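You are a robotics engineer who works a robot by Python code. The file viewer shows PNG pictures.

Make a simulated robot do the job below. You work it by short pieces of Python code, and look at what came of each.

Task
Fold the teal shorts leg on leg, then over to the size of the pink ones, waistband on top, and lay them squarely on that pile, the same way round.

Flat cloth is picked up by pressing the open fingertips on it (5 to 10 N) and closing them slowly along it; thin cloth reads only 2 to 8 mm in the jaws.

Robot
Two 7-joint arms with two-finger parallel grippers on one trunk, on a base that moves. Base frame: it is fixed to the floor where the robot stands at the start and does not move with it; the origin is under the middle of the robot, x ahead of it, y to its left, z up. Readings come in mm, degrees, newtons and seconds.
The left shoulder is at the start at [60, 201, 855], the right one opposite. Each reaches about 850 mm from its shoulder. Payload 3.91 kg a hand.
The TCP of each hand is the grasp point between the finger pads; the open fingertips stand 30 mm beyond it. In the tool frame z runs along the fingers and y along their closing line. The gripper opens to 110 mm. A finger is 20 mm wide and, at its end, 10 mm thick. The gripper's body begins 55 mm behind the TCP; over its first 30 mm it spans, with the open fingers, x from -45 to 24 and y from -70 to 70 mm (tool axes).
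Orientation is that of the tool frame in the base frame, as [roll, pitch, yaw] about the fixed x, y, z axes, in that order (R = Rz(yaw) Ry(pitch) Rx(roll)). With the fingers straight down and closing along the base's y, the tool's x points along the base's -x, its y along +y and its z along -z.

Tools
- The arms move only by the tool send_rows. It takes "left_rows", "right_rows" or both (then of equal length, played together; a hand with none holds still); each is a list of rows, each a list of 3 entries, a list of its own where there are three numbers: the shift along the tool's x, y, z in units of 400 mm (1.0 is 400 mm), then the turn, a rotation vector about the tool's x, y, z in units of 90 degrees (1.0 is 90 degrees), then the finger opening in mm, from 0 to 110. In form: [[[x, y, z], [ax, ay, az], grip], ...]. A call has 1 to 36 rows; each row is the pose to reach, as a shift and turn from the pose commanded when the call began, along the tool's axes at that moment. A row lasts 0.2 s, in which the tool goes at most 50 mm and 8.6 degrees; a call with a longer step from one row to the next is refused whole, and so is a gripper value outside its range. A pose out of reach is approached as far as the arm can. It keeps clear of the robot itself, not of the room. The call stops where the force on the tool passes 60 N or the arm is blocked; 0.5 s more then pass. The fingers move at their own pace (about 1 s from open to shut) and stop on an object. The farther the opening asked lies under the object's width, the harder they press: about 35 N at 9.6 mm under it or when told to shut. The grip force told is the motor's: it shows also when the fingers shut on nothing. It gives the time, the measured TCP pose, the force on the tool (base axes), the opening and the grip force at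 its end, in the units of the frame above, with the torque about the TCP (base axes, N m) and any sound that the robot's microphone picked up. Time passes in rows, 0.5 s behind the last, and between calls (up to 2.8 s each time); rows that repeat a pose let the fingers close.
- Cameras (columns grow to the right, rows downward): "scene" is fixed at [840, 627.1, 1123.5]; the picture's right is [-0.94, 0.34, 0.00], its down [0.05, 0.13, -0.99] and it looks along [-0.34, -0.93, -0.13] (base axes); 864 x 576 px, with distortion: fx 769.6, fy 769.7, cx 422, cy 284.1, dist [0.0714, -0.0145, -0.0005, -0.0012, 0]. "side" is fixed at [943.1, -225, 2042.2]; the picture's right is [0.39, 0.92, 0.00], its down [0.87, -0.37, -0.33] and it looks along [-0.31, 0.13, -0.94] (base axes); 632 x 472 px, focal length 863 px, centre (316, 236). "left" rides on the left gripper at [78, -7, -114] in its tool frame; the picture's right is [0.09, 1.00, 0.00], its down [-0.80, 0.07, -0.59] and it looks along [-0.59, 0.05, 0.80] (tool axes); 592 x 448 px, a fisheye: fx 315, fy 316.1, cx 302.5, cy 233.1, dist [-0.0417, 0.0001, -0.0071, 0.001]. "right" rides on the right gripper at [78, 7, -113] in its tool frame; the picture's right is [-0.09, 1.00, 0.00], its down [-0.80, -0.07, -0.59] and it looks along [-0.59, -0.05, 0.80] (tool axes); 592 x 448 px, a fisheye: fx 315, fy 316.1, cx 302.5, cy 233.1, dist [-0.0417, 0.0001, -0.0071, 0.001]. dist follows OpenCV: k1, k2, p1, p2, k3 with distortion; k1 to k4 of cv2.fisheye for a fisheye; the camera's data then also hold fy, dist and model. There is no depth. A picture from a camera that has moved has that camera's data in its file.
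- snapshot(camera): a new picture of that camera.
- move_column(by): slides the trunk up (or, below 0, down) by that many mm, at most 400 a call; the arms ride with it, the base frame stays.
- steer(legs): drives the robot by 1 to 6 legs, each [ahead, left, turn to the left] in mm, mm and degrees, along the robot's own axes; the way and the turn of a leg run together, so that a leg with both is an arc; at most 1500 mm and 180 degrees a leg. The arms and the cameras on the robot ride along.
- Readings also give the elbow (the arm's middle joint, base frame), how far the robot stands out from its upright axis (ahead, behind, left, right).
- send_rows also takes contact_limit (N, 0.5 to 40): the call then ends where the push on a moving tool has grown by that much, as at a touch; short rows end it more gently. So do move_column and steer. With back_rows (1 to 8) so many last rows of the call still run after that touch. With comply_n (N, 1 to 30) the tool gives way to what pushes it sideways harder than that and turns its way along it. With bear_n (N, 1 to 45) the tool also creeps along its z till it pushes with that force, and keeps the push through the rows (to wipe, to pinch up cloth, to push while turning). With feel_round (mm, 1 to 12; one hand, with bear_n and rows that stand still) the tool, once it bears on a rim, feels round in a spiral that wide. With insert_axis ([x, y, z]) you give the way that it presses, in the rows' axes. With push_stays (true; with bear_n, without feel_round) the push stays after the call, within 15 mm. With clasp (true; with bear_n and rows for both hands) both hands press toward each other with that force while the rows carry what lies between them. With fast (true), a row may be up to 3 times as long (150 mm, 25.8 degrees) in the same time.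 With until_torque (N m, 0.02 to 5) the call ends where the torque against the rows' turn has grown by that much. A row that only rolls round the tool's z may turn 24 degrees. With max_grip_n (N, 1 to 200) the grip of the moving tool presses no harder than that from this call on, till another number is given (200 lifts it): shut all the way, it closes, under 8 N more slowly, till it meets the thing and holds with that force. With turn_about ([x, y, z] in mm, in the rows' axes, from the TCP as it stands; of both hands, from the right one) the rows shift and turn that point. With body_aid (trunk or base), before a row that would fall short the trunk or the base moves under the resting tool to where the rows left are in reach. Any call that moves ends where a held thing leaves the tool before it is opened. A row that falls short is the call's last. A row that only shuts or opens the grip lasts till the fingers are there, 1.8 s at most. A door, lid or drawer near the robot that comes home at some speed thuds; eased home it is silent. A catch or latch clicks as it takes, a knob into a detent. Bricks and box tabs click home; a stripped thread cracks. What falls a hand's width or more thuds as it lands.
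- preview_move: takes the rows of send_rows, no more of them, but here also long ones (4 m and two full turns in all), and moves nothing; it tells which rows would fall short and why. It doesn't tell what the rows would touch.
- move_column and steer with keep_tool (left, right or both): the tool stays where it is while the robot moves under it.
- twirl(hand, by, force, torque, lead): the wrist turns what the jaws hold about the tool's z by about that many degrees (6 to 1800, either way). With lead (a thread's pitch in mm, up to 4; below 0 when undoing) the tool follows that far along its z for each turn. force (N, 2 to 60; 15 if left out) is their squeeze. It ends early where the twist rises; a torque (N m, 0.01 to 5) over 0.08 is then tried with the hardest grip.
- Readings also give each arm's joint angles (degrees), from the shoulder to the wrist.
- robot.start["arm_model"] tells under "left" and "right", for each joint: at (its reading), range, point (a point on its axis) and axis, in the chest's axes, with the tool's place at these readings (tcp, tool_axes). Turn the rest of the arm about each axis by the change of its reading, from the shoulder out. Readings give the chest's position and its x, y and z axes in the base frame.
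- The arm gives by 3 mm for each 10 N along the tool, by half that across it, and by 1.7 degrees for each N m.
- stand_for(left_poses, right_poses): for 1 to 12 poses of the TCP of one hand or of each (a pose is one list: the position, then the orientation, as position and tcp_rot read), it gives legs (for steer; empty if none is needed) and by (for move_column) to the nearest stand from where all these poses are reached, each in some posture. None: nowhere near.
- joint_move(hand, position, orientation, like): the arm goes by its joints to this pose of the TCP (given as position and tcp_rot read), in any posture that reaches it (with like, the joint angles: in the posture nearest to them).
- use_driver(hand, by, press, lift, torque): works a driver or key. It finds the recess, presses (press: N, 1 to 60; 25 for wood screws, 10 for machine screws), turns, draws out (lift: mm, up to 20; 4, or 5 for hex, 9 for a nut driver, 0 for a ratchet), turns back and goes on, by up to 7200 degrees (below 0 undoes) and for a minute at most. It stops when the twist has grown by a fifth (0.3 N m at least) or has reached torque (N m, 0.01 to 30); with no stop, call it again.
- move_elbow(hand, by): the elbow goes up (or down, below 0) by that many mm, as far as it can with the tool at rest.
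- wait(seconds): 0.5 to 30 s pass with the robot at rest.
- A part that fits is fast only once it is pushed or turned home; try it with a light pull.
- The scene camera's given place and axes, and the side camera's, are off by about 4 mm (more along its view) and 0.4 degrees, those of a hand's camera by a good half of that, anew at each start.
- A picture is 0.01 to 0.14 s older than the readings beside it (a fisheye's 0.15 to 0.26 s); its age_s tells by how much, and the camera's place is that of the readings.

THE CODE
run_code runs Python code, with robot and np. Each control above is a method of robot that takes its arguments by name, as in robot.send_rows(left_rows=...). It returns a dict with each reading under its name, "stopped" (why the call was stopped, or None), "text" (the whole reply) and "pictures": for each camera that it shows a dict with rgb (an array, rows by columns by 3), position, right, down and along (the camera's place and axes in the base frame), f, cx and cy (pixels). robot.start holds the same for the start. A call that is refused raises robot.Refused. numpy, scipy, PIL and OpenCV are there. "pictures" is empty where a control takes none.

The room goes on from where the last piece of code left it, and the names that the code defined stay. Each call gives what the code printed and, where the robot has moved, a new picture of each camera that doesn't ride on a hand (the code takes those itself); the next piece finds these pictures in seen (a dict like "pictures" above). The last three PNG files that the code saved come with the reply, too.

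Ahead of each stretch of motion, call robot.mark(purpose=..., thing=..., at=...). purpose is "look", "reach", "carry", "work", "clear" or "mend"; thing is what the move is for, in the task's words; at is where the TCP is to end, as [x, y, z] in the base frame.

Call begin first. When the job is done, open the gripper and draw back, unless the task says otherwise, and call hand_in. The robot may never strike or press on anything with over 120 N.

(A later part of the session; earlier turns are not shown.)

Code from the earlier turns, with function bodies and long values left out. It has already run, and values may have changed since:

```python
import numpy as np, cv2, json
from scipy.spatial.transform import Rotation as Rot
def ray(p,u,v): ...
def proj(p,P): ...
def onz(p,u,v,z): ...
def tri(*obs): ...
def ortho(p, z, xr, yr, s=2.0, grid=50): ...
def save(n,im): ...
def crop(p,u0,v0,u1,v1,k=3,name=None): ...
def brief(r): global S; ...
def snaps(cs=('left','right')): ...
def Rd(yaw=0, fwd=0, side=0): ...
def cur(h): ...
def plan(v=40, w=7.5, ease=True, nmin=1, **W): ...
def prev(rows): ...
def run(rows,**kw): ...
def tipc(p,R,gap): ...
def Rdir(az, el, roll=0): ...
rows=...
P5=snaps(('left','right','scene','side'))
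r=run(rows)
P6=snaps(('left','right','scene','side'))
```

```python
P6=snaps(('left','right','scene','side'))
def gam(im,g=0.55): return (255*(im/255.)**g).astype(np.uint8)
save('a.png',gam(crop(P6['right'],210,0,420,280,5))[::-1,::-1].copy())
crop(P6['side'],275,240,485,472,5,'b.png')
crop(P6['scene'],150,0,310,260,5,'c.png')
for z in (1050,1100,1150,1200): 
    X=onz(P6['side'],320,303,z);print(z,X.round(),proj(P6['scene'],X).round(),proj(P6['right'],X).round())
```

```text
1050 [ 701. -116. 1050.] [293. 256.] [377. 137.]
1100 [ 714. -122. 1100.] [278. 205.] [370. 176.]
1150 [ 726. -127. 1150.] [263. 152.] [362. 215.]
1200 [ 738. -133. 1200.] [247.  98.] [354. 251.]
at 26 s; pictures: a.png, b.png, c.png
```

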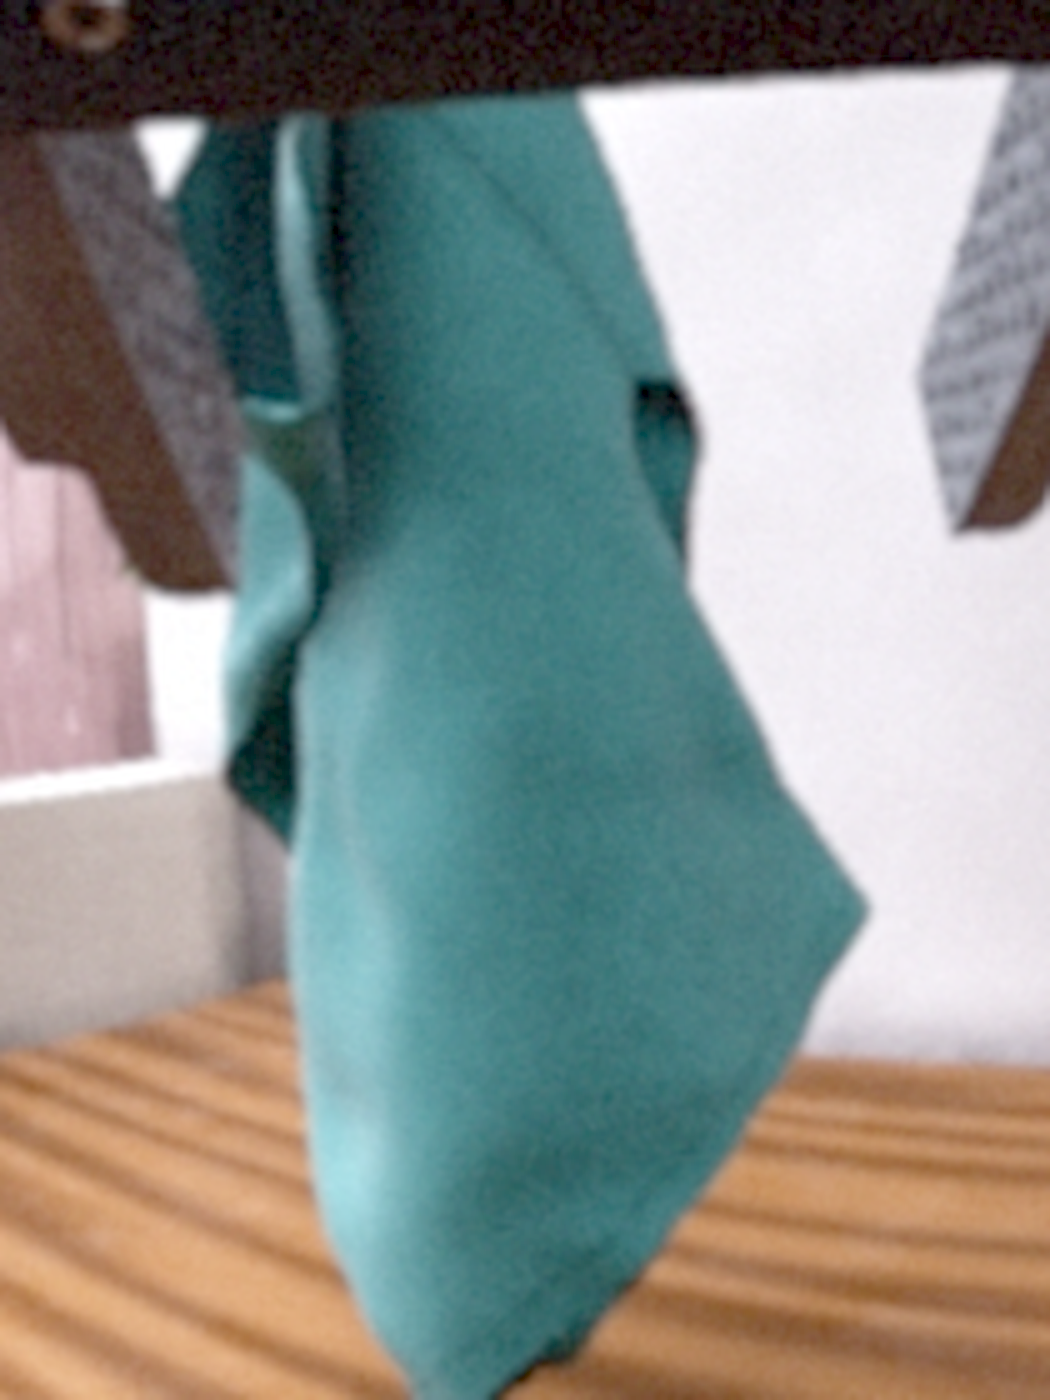

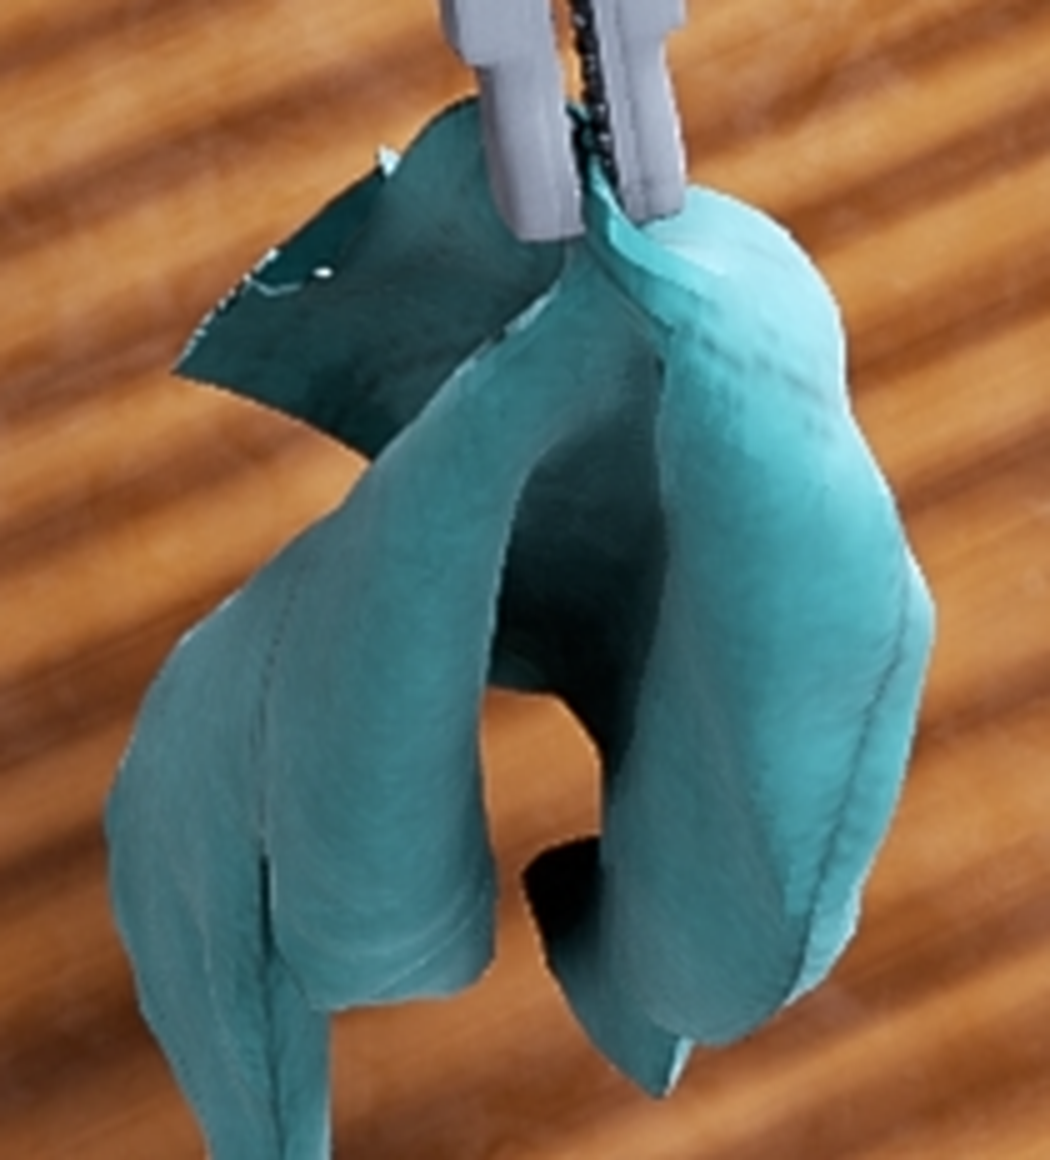

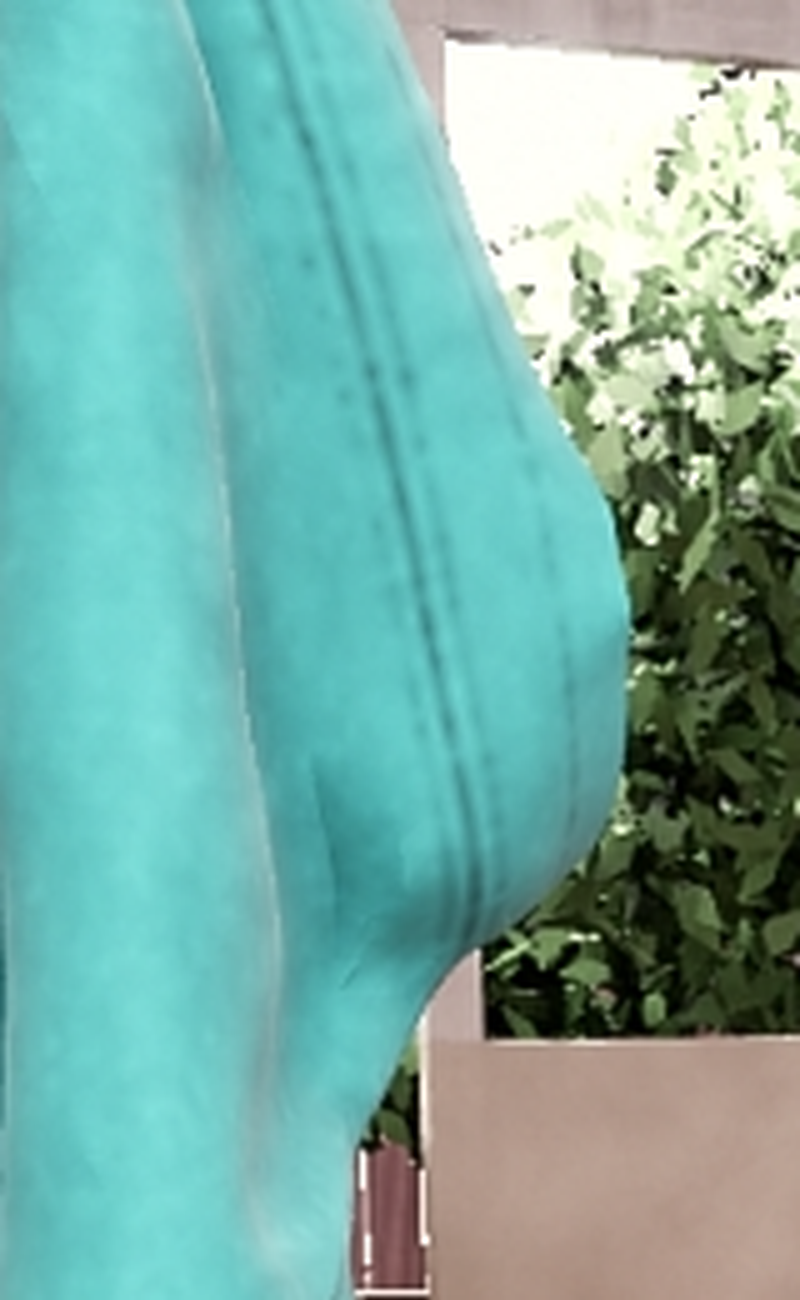

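```python
def cal(p,du,dv):
    q=dict(p);q['cx']=p['cx']+du;q['cy']=p['cy']+dv;return q
sc=cal(P6['scene'],-8.4,4.5);rt=P6['right'];sd=P6['side']
print('U bottom',tri((sc,270,168),(rt,366,198)))
print('edge kink',tri((sc,275,115),(rt,385,240)),tri((sc,275,115),(rt,355,215)))
print('lowest',tri((sc,240,503),(sd,320,303)),tri((sc,240,503),(rt,332,-5)))
print('inner hem',tri((rt,246,98),(sd,320,303)))
for v in (60,100,125,150,165):
    u={60:250,100:271,125:276,150:275,165:271}[v]
    o,d=ray(sc,u,v)
    print(v,[( (o+d*(y-o[1])/d[1]).round().tolist(), proj(rt,o+d*(y-o[1])/d[1]).round().tolist()) for y in (-60,-90,-120)])
p,R=cur('left')
for k,X in tipc(p,R,4.8).items(): print(k,X.round(1),(proj(sd,X)-[275,240])*5)
p,R=cur('right')
for k,X in tipc(p,R,69.8).items(): print(k,X.round(1),proj(sd,X).round(1),proj(P6['scene'],X).round(1),proj(rt,X).round(1))
save('a.png',gam(crop(rt,320,140,420,270,9),0.5)[::-1,::-1].copy())
crop(sc,310,160,420,220,10,'b.png');crop(sd,20,190,140,320,8,'c.png')
```

```text
U bottom (array([ 712.2, -131.2, 1133.2]), [6.0, 6.0])
edge kink (array([ 709.8, -100.3, 1187. ]), [0.6, 0.6]) (array([ 711.1, -144.2, 1168.6]), [23.2, 23.2])
lowest (array([702.2, -94.7, 833.4]), [52.1, 52.1]) (array([ 749.9, -116.7,  811.9]), [0.4, 0.4])
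inner hem (array([ 731.5, -187.4, 1013.3]), [83.1, 83.1])
60 [([737.0, -60.0, 1228.0], [387.0, 258.0]), ([733.0, -90.0, 1232.0], [377.0, 267.0]), ([728.0, -120.0, 1237.0], [366.0, 276.0])]
100 [([720.0, -60.0, 1196.0], [396.0, 239.0]), ([715.0, -90.0, 1199.0], [386.0, 246.0]), ([710.0, -120.0, 1202.0], [376.0, 253.0])]
125 [([717.0, -60.0, 1175.0], [397.0, 225.0]), ([711.0, -90.0, 1177.0], [388.0, 231.0]), ([706.0, -120.0, 1179.0], [378.0, 237.0])]
150 [([718.0, -60.0, 1153.0], [396.0, 211.0]), ([713.0, -90.0, 1155.0], [387.0, 215.0]), ([708.0, -120.0, 1156.0], [376.0, 219.0])]
165 [([722.0, -60.0, 1140.0], [394.0, 202.0]), ([717.0, -90.0, 1141.0], [384.0, 205.0]), ([712.0, -120.0, 1142.0], [373.0, 208.0])]
o_far [ 802.3  -81.7 1405.1] [701.46683994 216.1170943 ]
o_near [ 792.6  -79.8 1387.7] [674.15746545 187.99555931]
oi_near [ 790.5  -89.6 1387.7] [612.58252103 199.99929603]
i_near [ 789.6  -94.3 1387.8] [582.98092252 205.76998406]
i_far [ 799.3  -96.2 1405.1] [607.63213841 234.46287314]
o_far [ 554.7 -294.9 1106.5] [126.9 236. ] [383.1 194. ] [388.2 199.6]
o_near [ 548.2 -300.3 1088.4] [123.9 238.1] [386.9 208.4] [390. 166.]
oi_near [ 554.7 -308.  1088.4] [119.4 245.3] [380.2 208.3] [371.1 166.8]
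i_near [ 599.5 -361.5 1088.3] [ 87.8 296.9] [335.3 207.3] [235.2 177.6]
i_far [ 606.  -356.  1106.5] [ 90.2 295.9] [331.1 193.4] [242.3 210.2]
at 26 s; pictures: a.png, b.png, c.png
```

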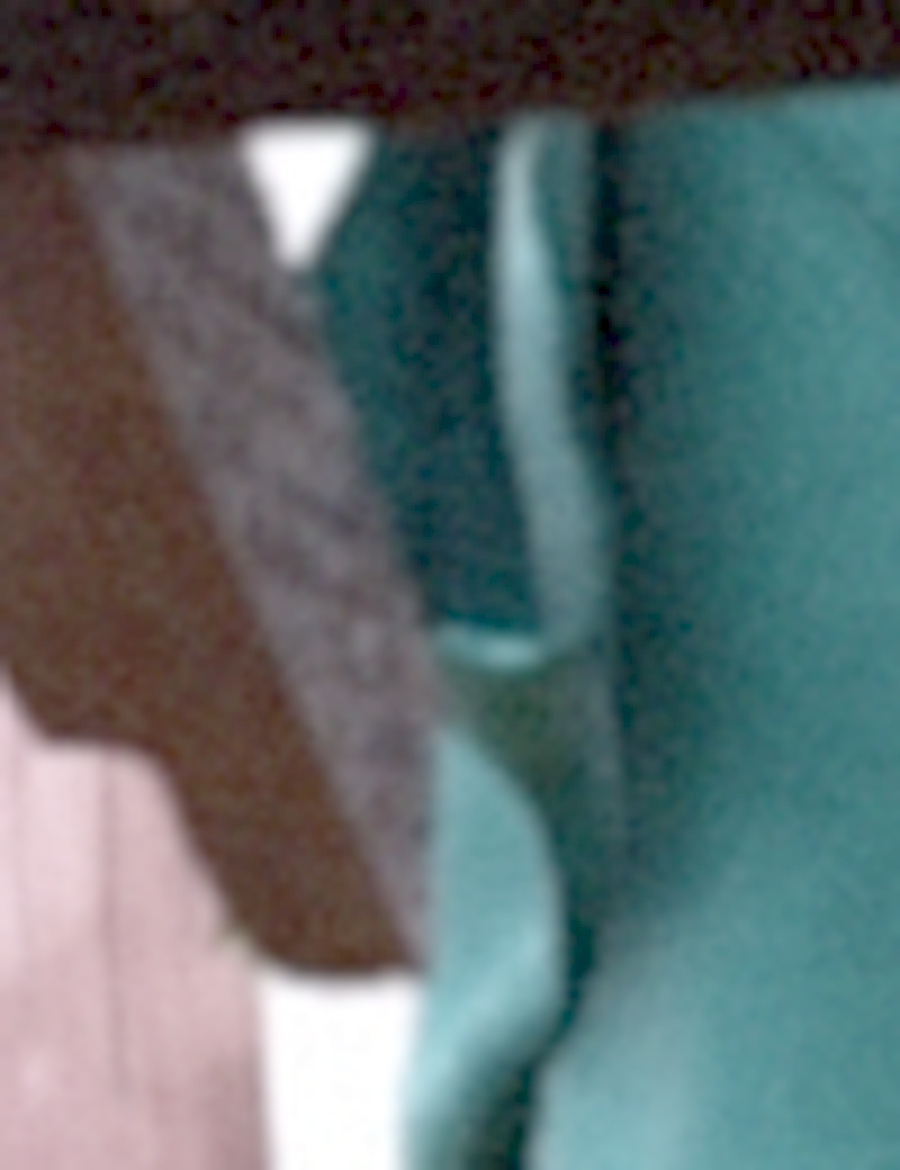

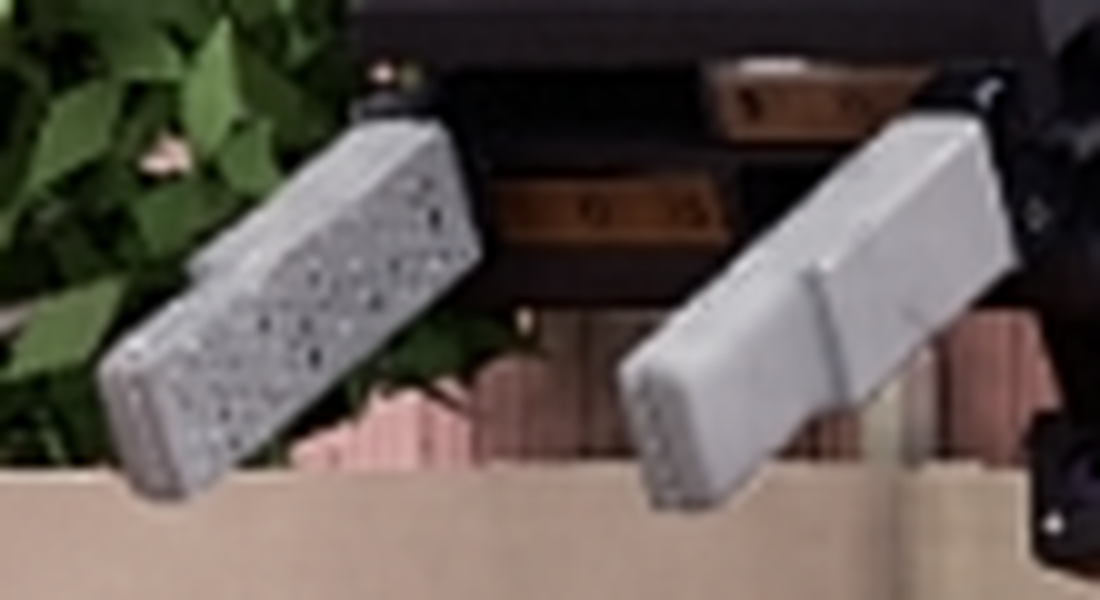

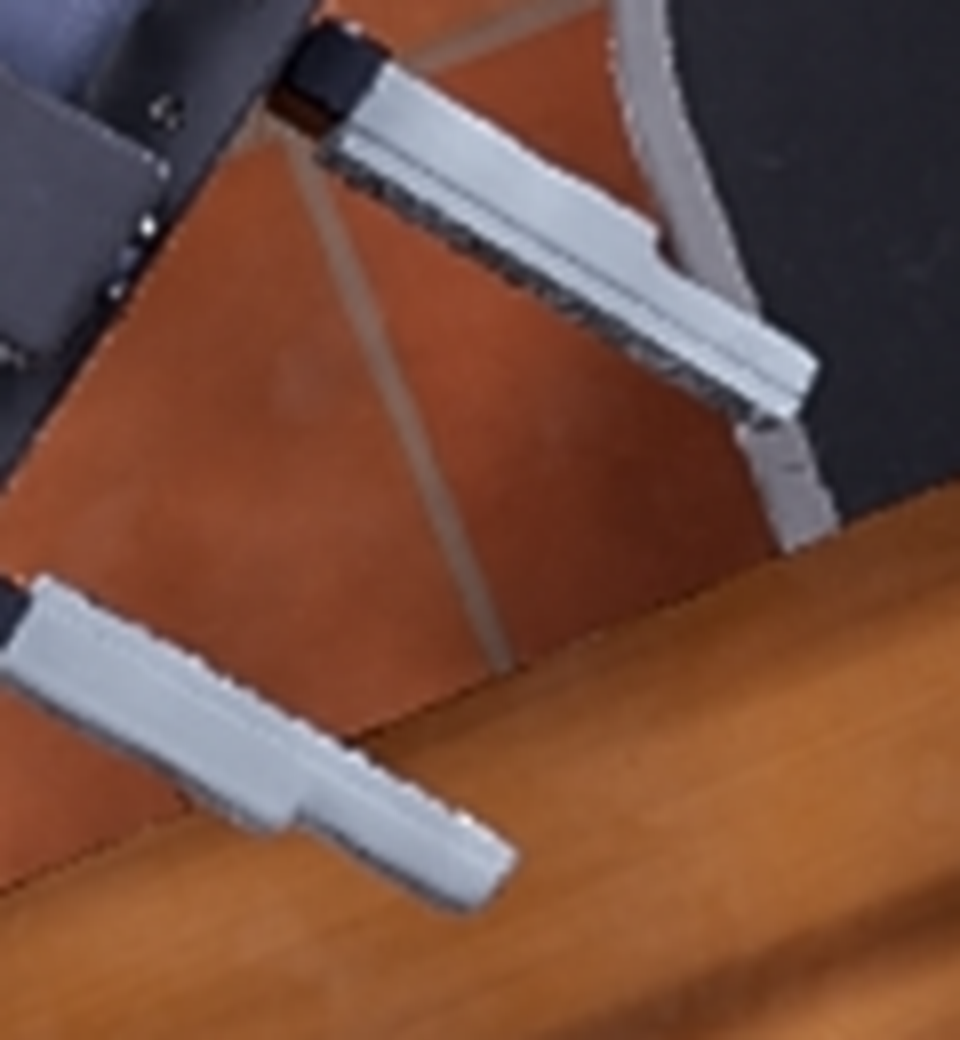

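```python
robot.mark(purpose='reach',thing='teal shorts, hanging waistband corner',at=[716,-123,1152])
Rb=Rdir(35,20);C=np.array([716,-122,1152.])
rows=plan(v=35,right=[(C-100*Rb[:,2],Rb,70)]);prev(rows)
r=run(rows)
def snaps(cs=('left','right','scene','side')):
    P={c:robot.snapshot(camera=c)['pictures'][c] for c in cs}
    if 'scene' in P: P['scene']=cal(P['scene'],-7,3)
    if 'side' in P: P['side']=cal(P['side'],-4.5,0)
    return P
P7=snaps()
save('a.png',gam(crop(P7['right'],150,0,450,290,4),0.55)[::-1,::-1].copy())
crop(P7['scene'],170,20,400,240,5,'b.png')
```

```text
8 rows: every row is in reach
t 28.8 stopped None
left [769.1, -87.5, 1410.9] [-179.3, 60.3, 168.9] F [0.0, 0.0, -2.3] gap 4.8 21.1 J [-36.9, 12.0, -1.0, 80.1, -44.8, 45.1, 33.4]
right [638.8, -174.9, 1187.1] [179.8, 70.0, -145.3] F [-0.1, 0.0, 0.0] gap 69.8 0.1 J [-82.5, 8.4, -57.5, 137.1, -12.8, -22.1, -1.7]
base [225.8, -151.1, -0.1] chest [226.3, -150.2, 1135.7]
["right joints allow a turn about the tool's z of: [190.0, -160.0]"]
at 29 s; pictures: scene, side, a.png, b.png
```

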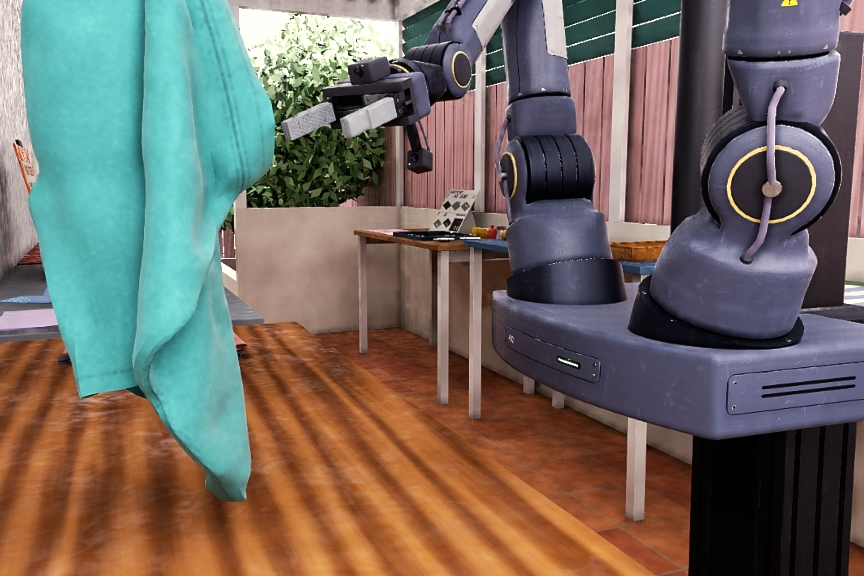

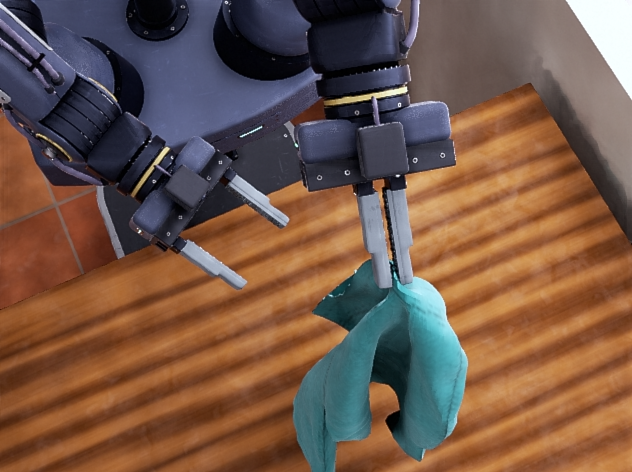

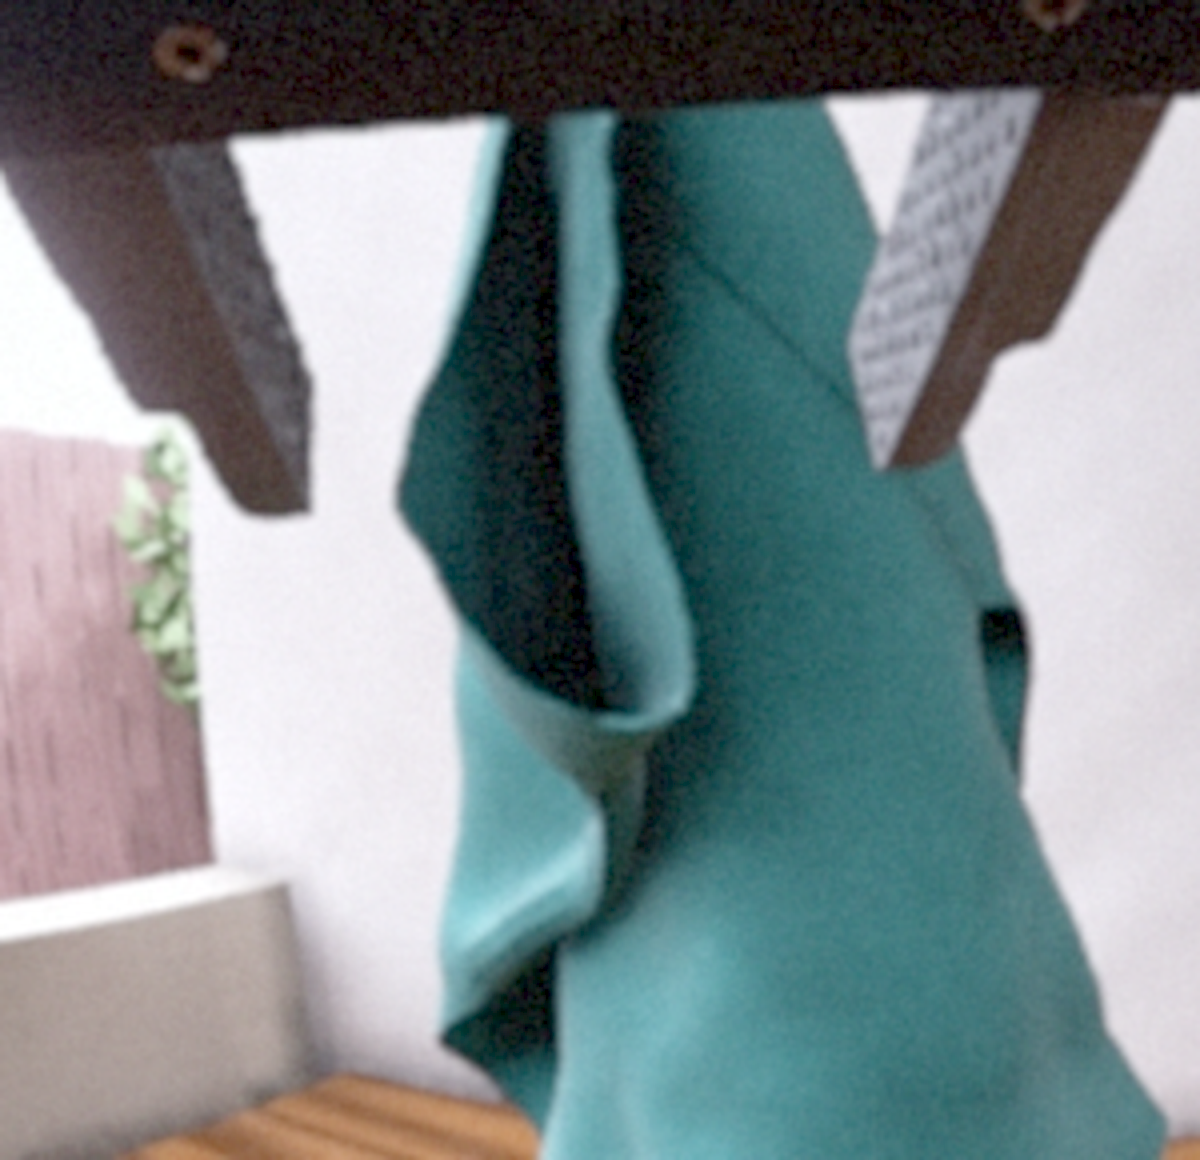

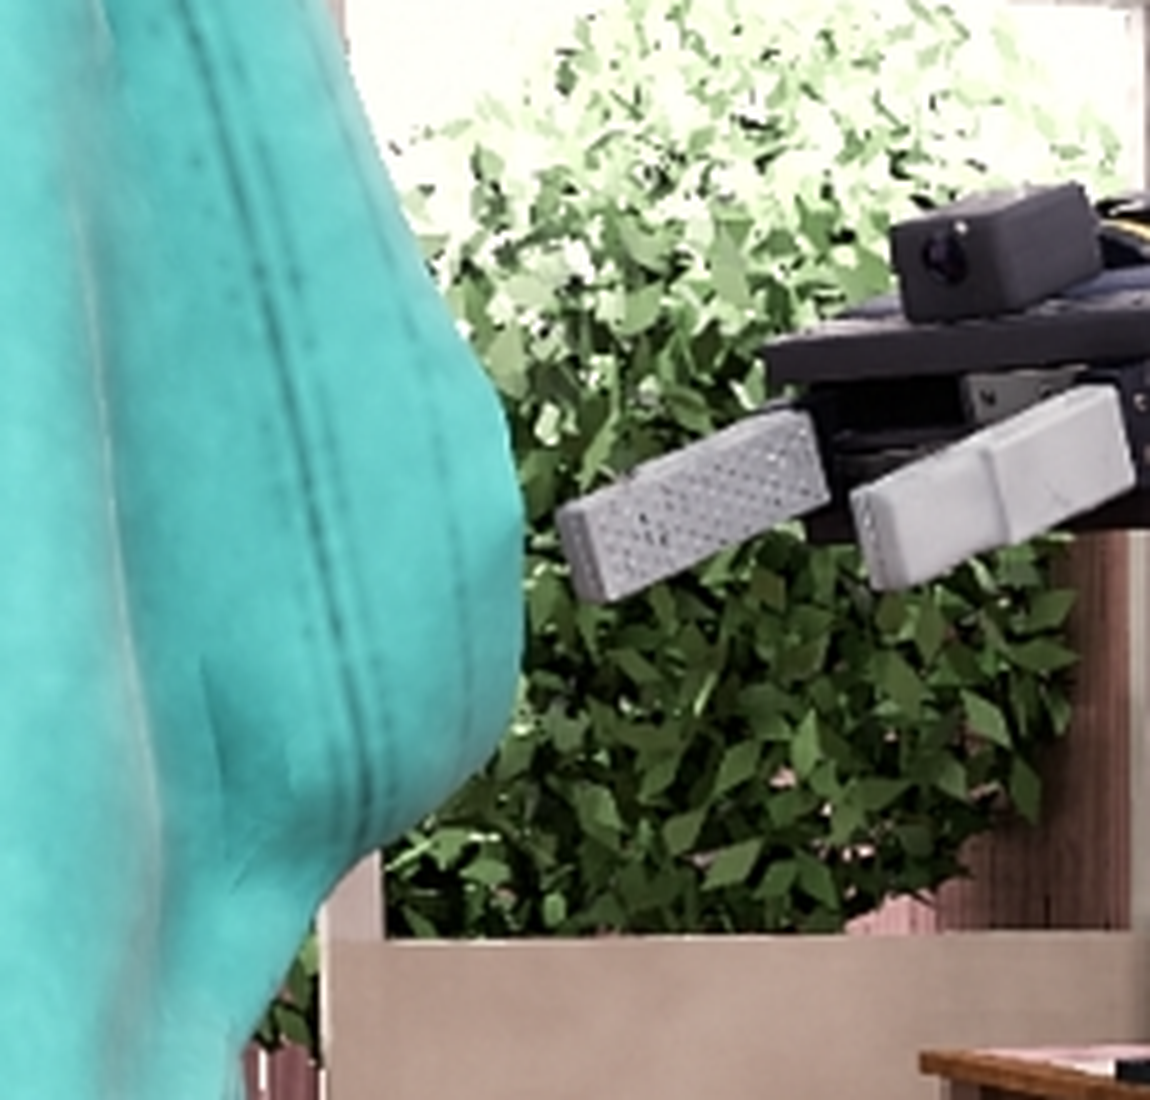

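```python
sc=P7['scene'];rt=P7['right']
print('U bottom',tri((sc,266,172),(rt,292.5,108.7)),tri((P6['right'],366,198),(rt,292.5,108.7)))
print('kink',tri((sc,273,108),(rt,350.5,166)),tri((P6['right'],387,238),(rt,350.5,166)))
print('right edge',tri((P6['right'],353,205),(rt,276,122.5)))
p,R=cur('right')
for k,X in tipc(p,R,69.8).items(): print(k,X.round(1),(proj(sc,X)-[170,20])*5,(np.array([450,290])-proj(rt,X))*4)
for X in (tri((sc,266,172),(rt,292.5,108.7))[0],tri((sc,273,108),(rt,350.5,166))[0],tri((P6['right'],353,205),(rt,276,122.5))[0]): print((X-p)@R)
```

```text
U bottom (array([ 716.3, -128.2, 1130.6]), [3.2, 3.2]) (array([ 716.3, -128. , 1127.5]), [0.3, 0.3])
kink (array([ 719.7,  -72.5, 1181.5]), [7.4, 7.4]) (array([ 703.9,  -95.2, 1178.3]), [7.9, 7.9])
right edge (array([ 735.7, -132. , 1136.1]), [1.2, 1.2])
o_far [ 639.  -120.  1186.3] [879.4027783  490.11410076] [248.67020894 357.62177996]
o_near [ 633.4 -123.9 1167.5] [903.3509863  590.20231343] [241.35617909 491.49758088]
oi_near [ 639.1 -132.1 1167.5] [864.57444709 591.820762  ] [316.87661933 488.37873378]
i_near [ 679.1 -189.3 1167.4] [608.61806642 602.23022285] [860.24892243 446.31870061]
i_far [ 684.7 -185.4 1186.2] [582.76163642 507.78734663] [832.07214353 316.30209677]
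[ 22.20769531  -6.08865686 104.15918839]
[-37.42377656  37.71653834 119.32666795]
[ 12.32418258 -20.29539544 115.18346864]
at 29 s; pictures: none, as the robot has not moved
```

```python
p,R=cur('right')
r=run(plan(v=25,right=[(p+R@[6,1,60],None,66),(p+R@[7,0,108],None,66)]))
P8=snaps(('right','scene'))
save('a.png',gam(crop(P8['right'],150,0,450,290,4),0.55)[::-1,::-1].copy())
crop(P8['scene'],170,20,400,240,5,'b.png')
```

```text
t 31.7 stopped None
left [769.3, -87.1, 1410.8] [-179.3, 60.3, 169.0] F [-0.2, -0.2, -2.3] gap 4.8 20.7 J [-36.9, 12.0, -1.0, 80.1, -44.8, 45.1, 33.4]
right [719.3, -118.5, 1143.2] [-178.9, 70.2, -144.1] F [-0.1, 0.3, 0.4] gap 66.9 0.1 J [-61.5, 33.8, -41.6, 123.1, -21.7, -33.8, 17.2]
base [225.8, -151.0, -0.1] chest [226.4, -149.9, 1135.7]
["right joints allow a turn about the tool's z of: [320.0, -190.0]"]
at 32 s; pictures: scene, side, a.png, b.png
```

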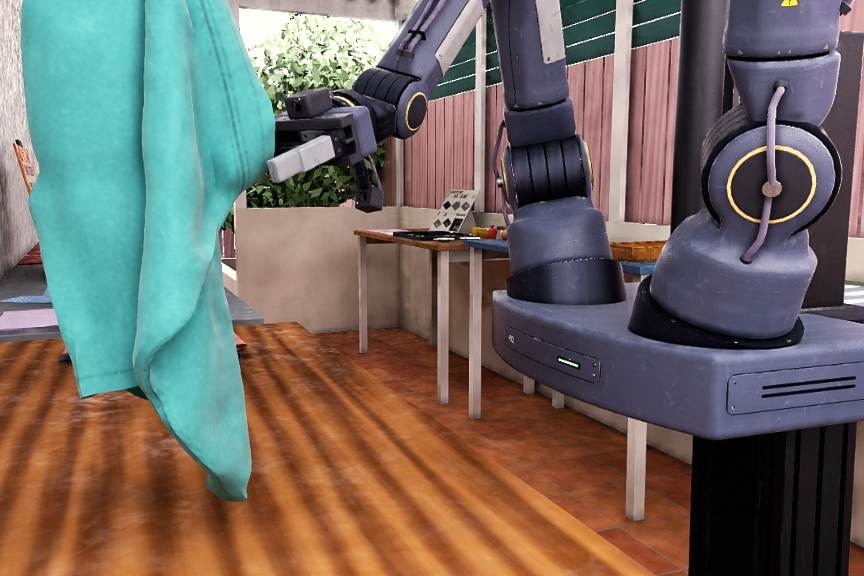

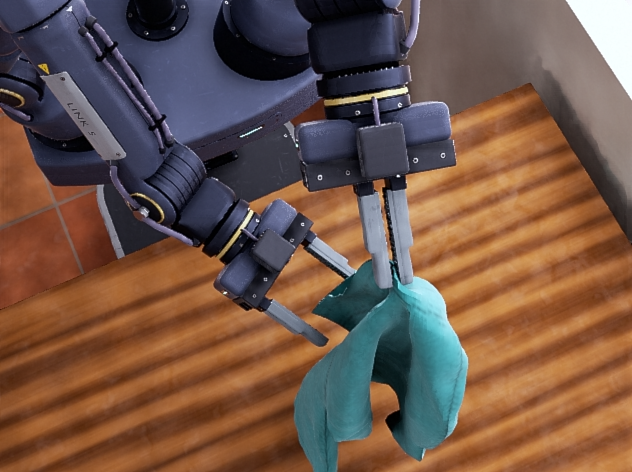

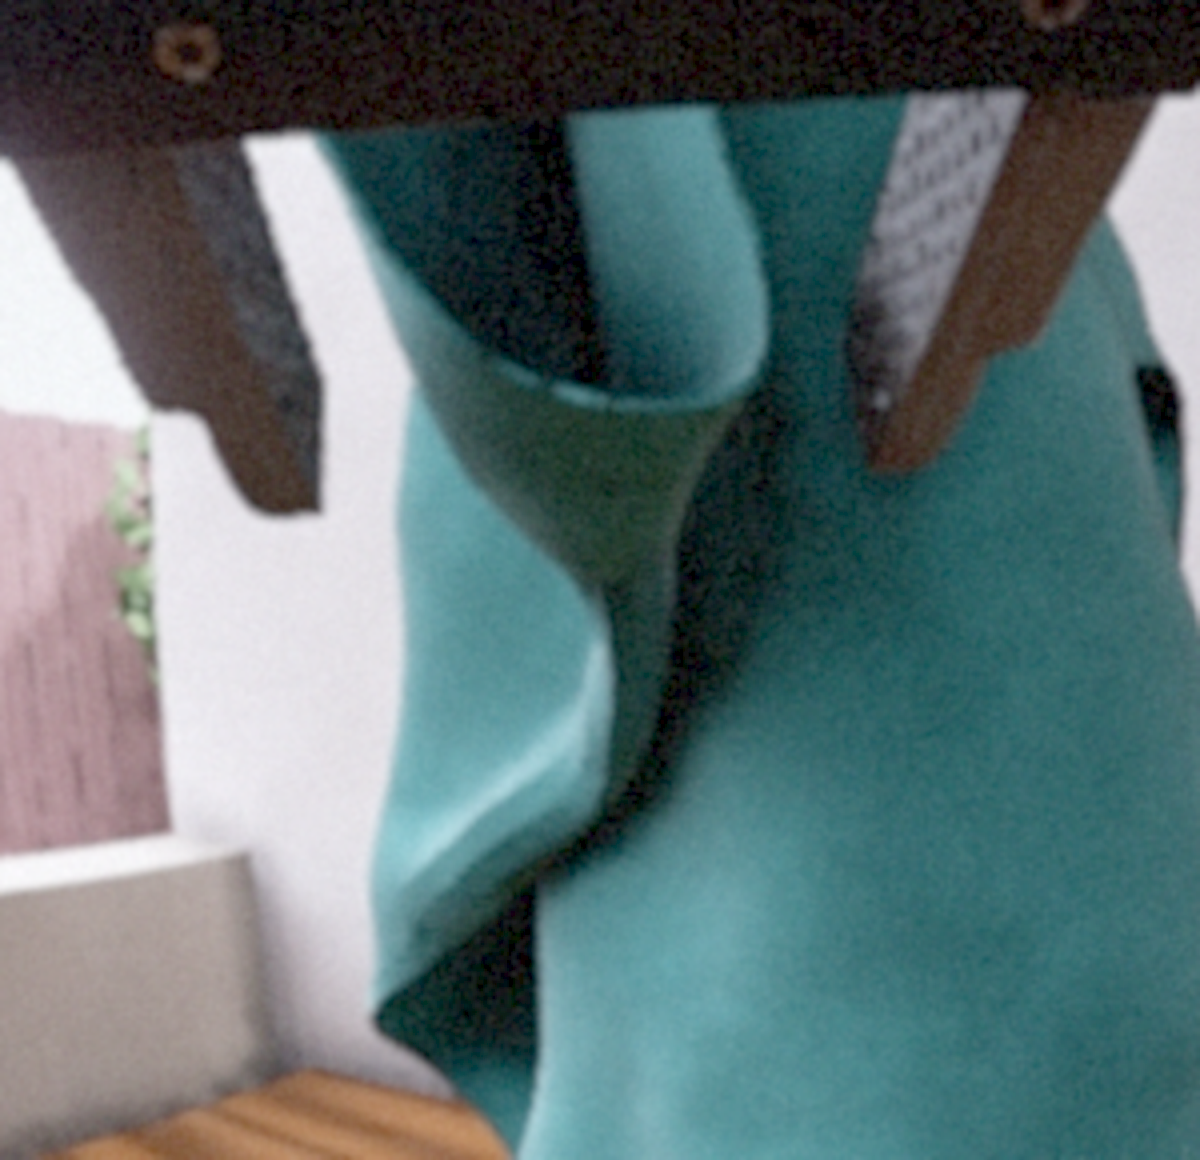

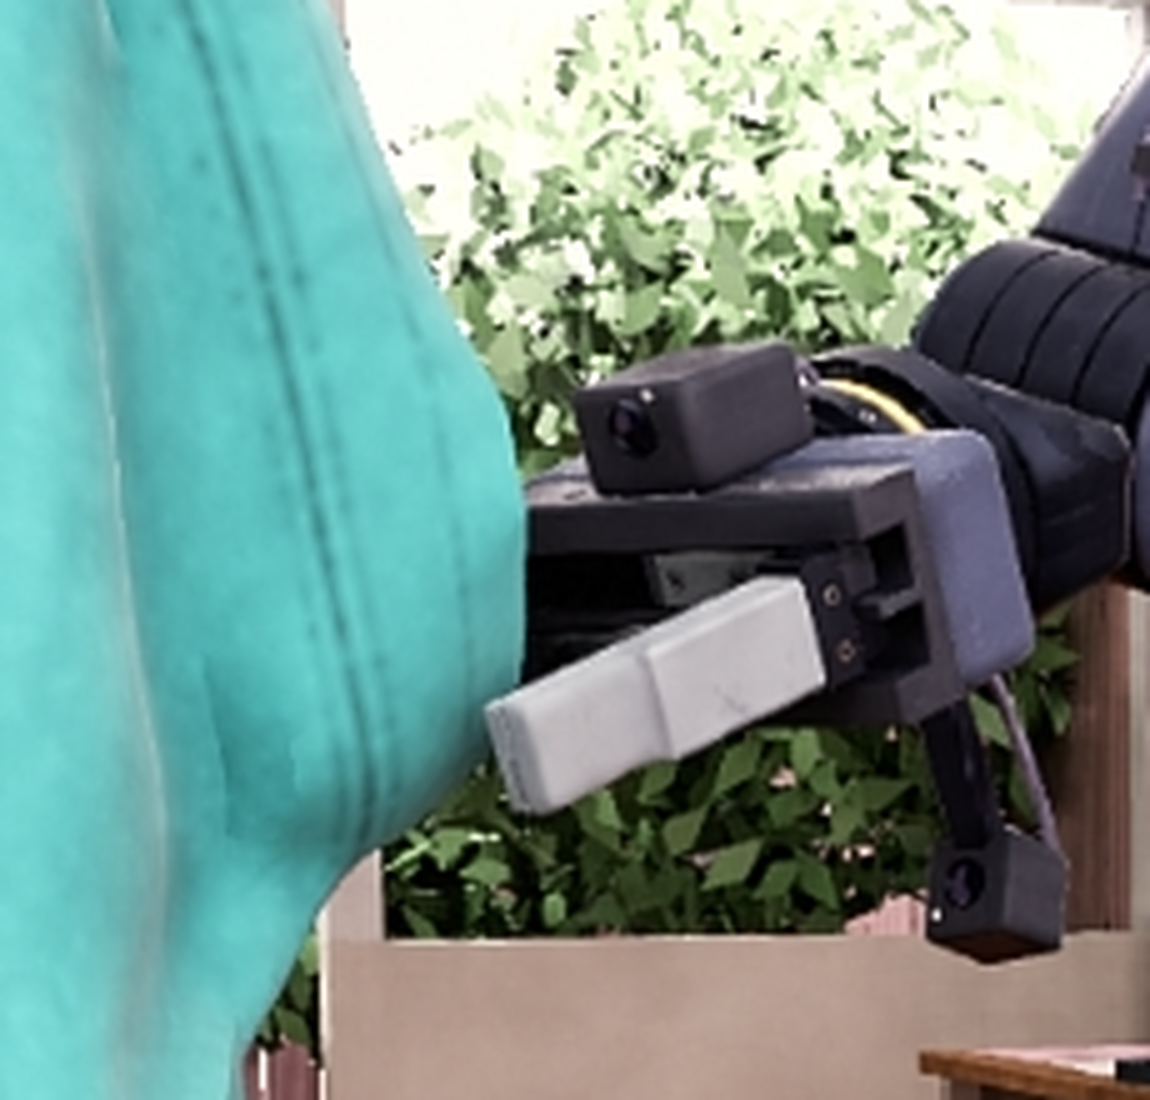

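```python
r=run({'right_rows':[[[-3/400,0,1/400],[0,0,0],52],[[-6/400,0,2/400],[0,0,0],36],[[-6/400,0,2/400],[0,0,0],20],[[-6/400,0,2/400],[0,0,0],0],[[-6/400,0,2/400],[0,0,0],0]]})
P8=snaps(('right','scene'))
save('a.png',gam(crop(P8['right'],150,0,450,290,4),0.55)[::-1,::-1].copy())
crop(P8['scene'],170,20,400,240,5,'b.png')
```

```text
t 38.4 stopped None
left [769.3, -87.2, 1410.8] [-179.3, 60.3, 169.0] F [-0.1, -0.1, -2.5] gap 4.8 21.1 J [-36.9, 12.0, -1.0, 80.1, -44.8, 45.1, 33.4]
right [722.7, -116.5, 1148.2] [-179.3, 70.0, -144.5] F [-0.3, 0.2, 0.1] gap 3.5 14.5 J [-61.4, 33.3, -41.1, 122.0, -22.2, -32.0, 17.6]
base [225.8, -151.1, -0.1] chest [226.5, -150.0, 1135.7]
["right joints allow a turn about the tool's z of: [320.0, -200.0]"]
at 38 s; pictures: scene, side, a.png, b.png
```

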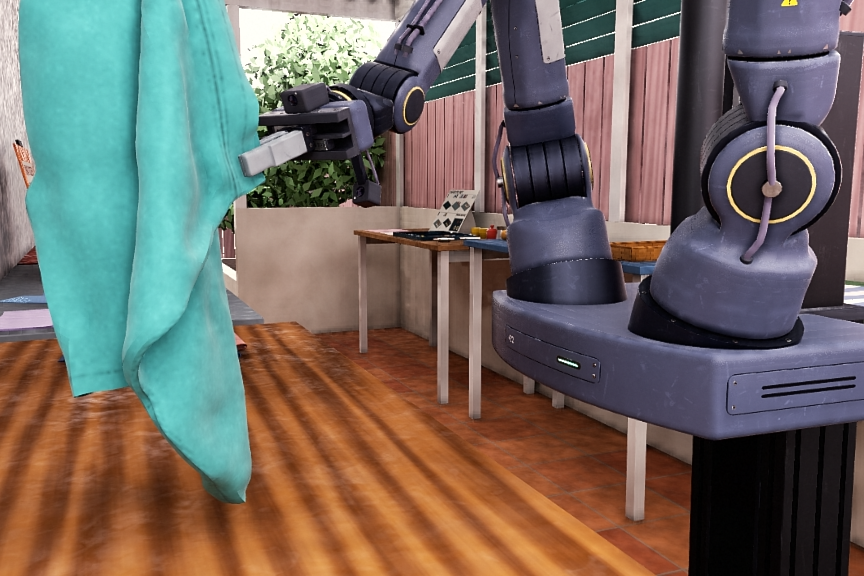

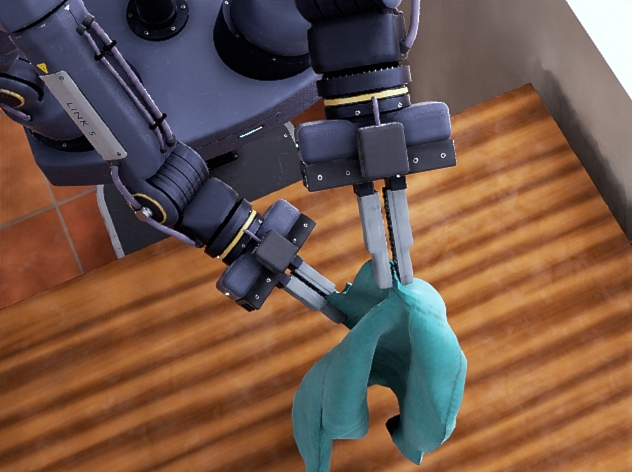

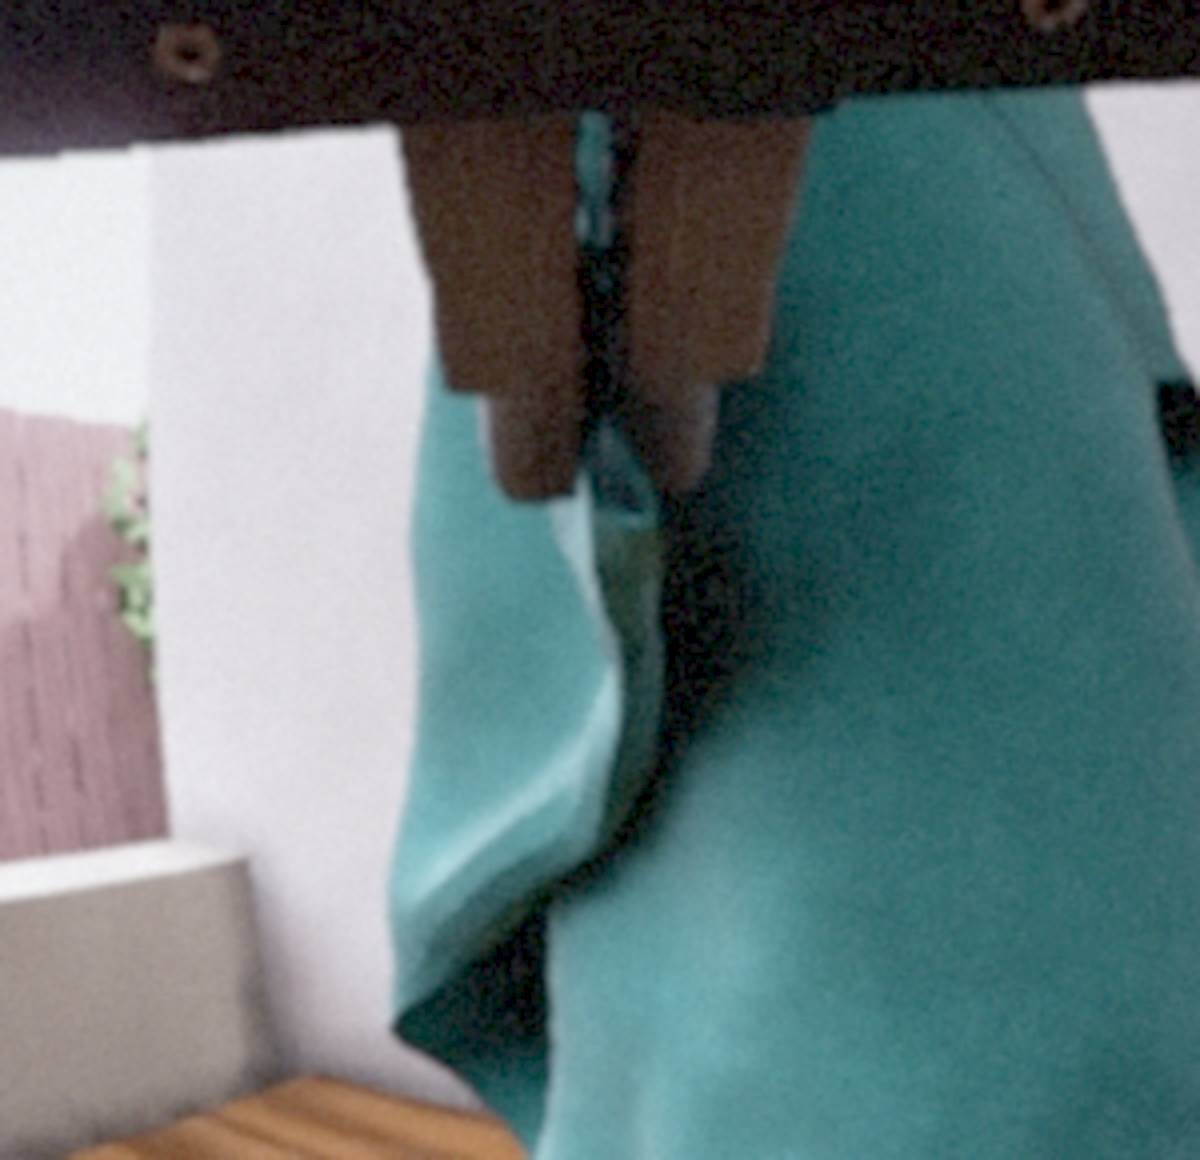

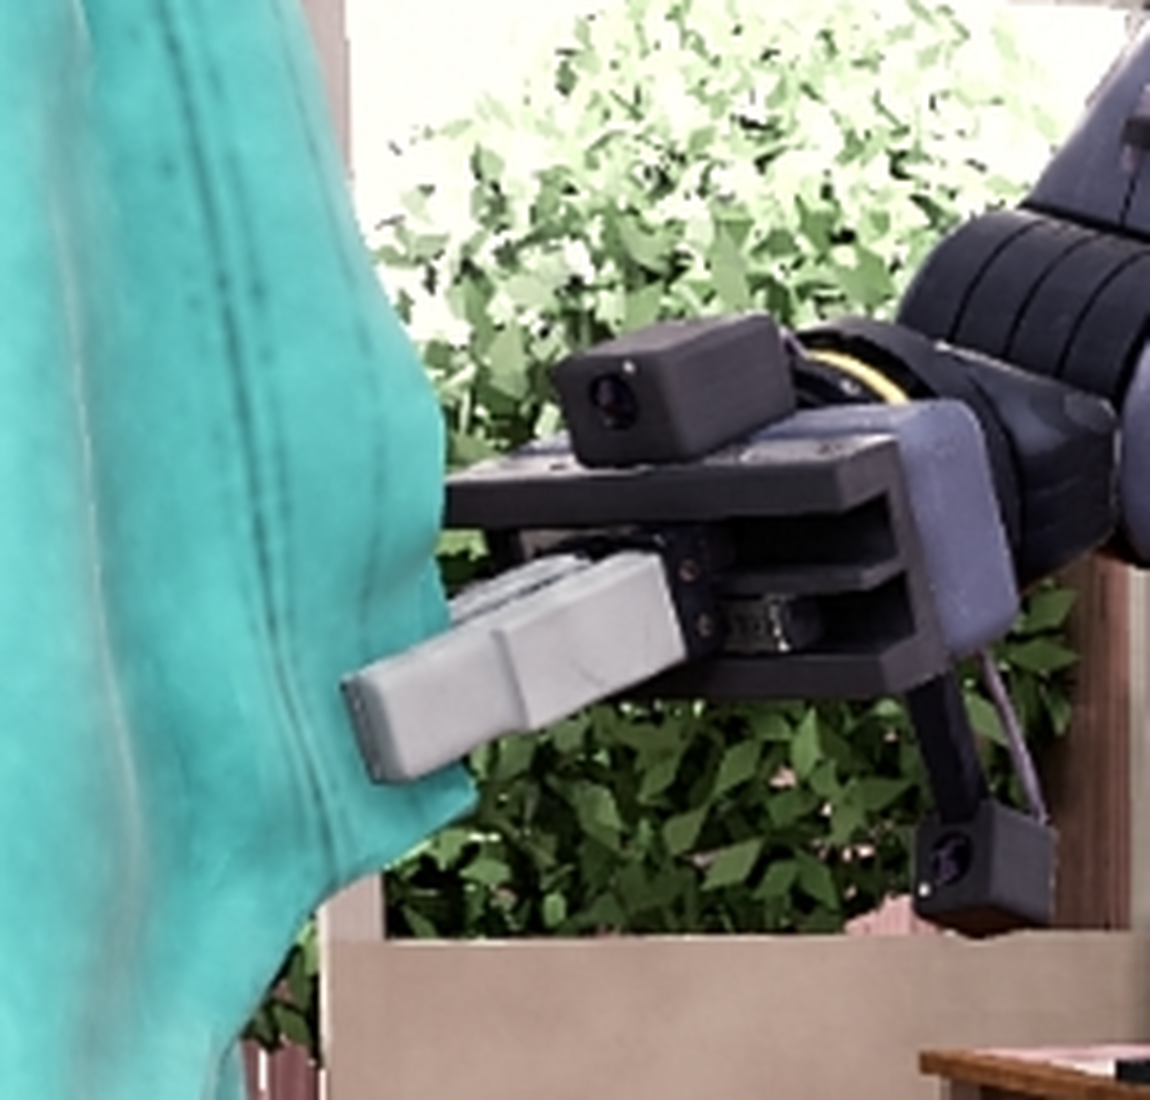

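```python
def tcp(g,R,d): return np.array(g,float)-d*R[:,2]
RL=Rdir(-22,48);RR=Rd(0,15,28)
rows=plan(v=22,w=5,left=[(tcp([850,-100,1365],Rdir(-18,38),25),Rdir(-18,38),0),(tcp([875,-110,1320],RL,25),RL,0)],
          right=[(tcp([655,-112,1215],Rdir(45,38),18),Rdir(45,38)@Rot.from_euler('z',20,degrees=True).as_matrix(),0),(tcp([610,-115,1320],RR,18),RR,0)])
r=prev(rows)
print(RR.round(2),cur('right')[1].round(2))
```

```text
14 rows: every row is in reach
[[-0.97 -0.06  0.25]
 [ 0.06  0.88  0.46]
 [-0.25  0.46 -0.85]] [[-0.28 -0.57  0.77]
 [-0.2   0.82  0.54]
 [-0.94 -0.   -0.34]]
at 38 s; pictures: scene, side
```

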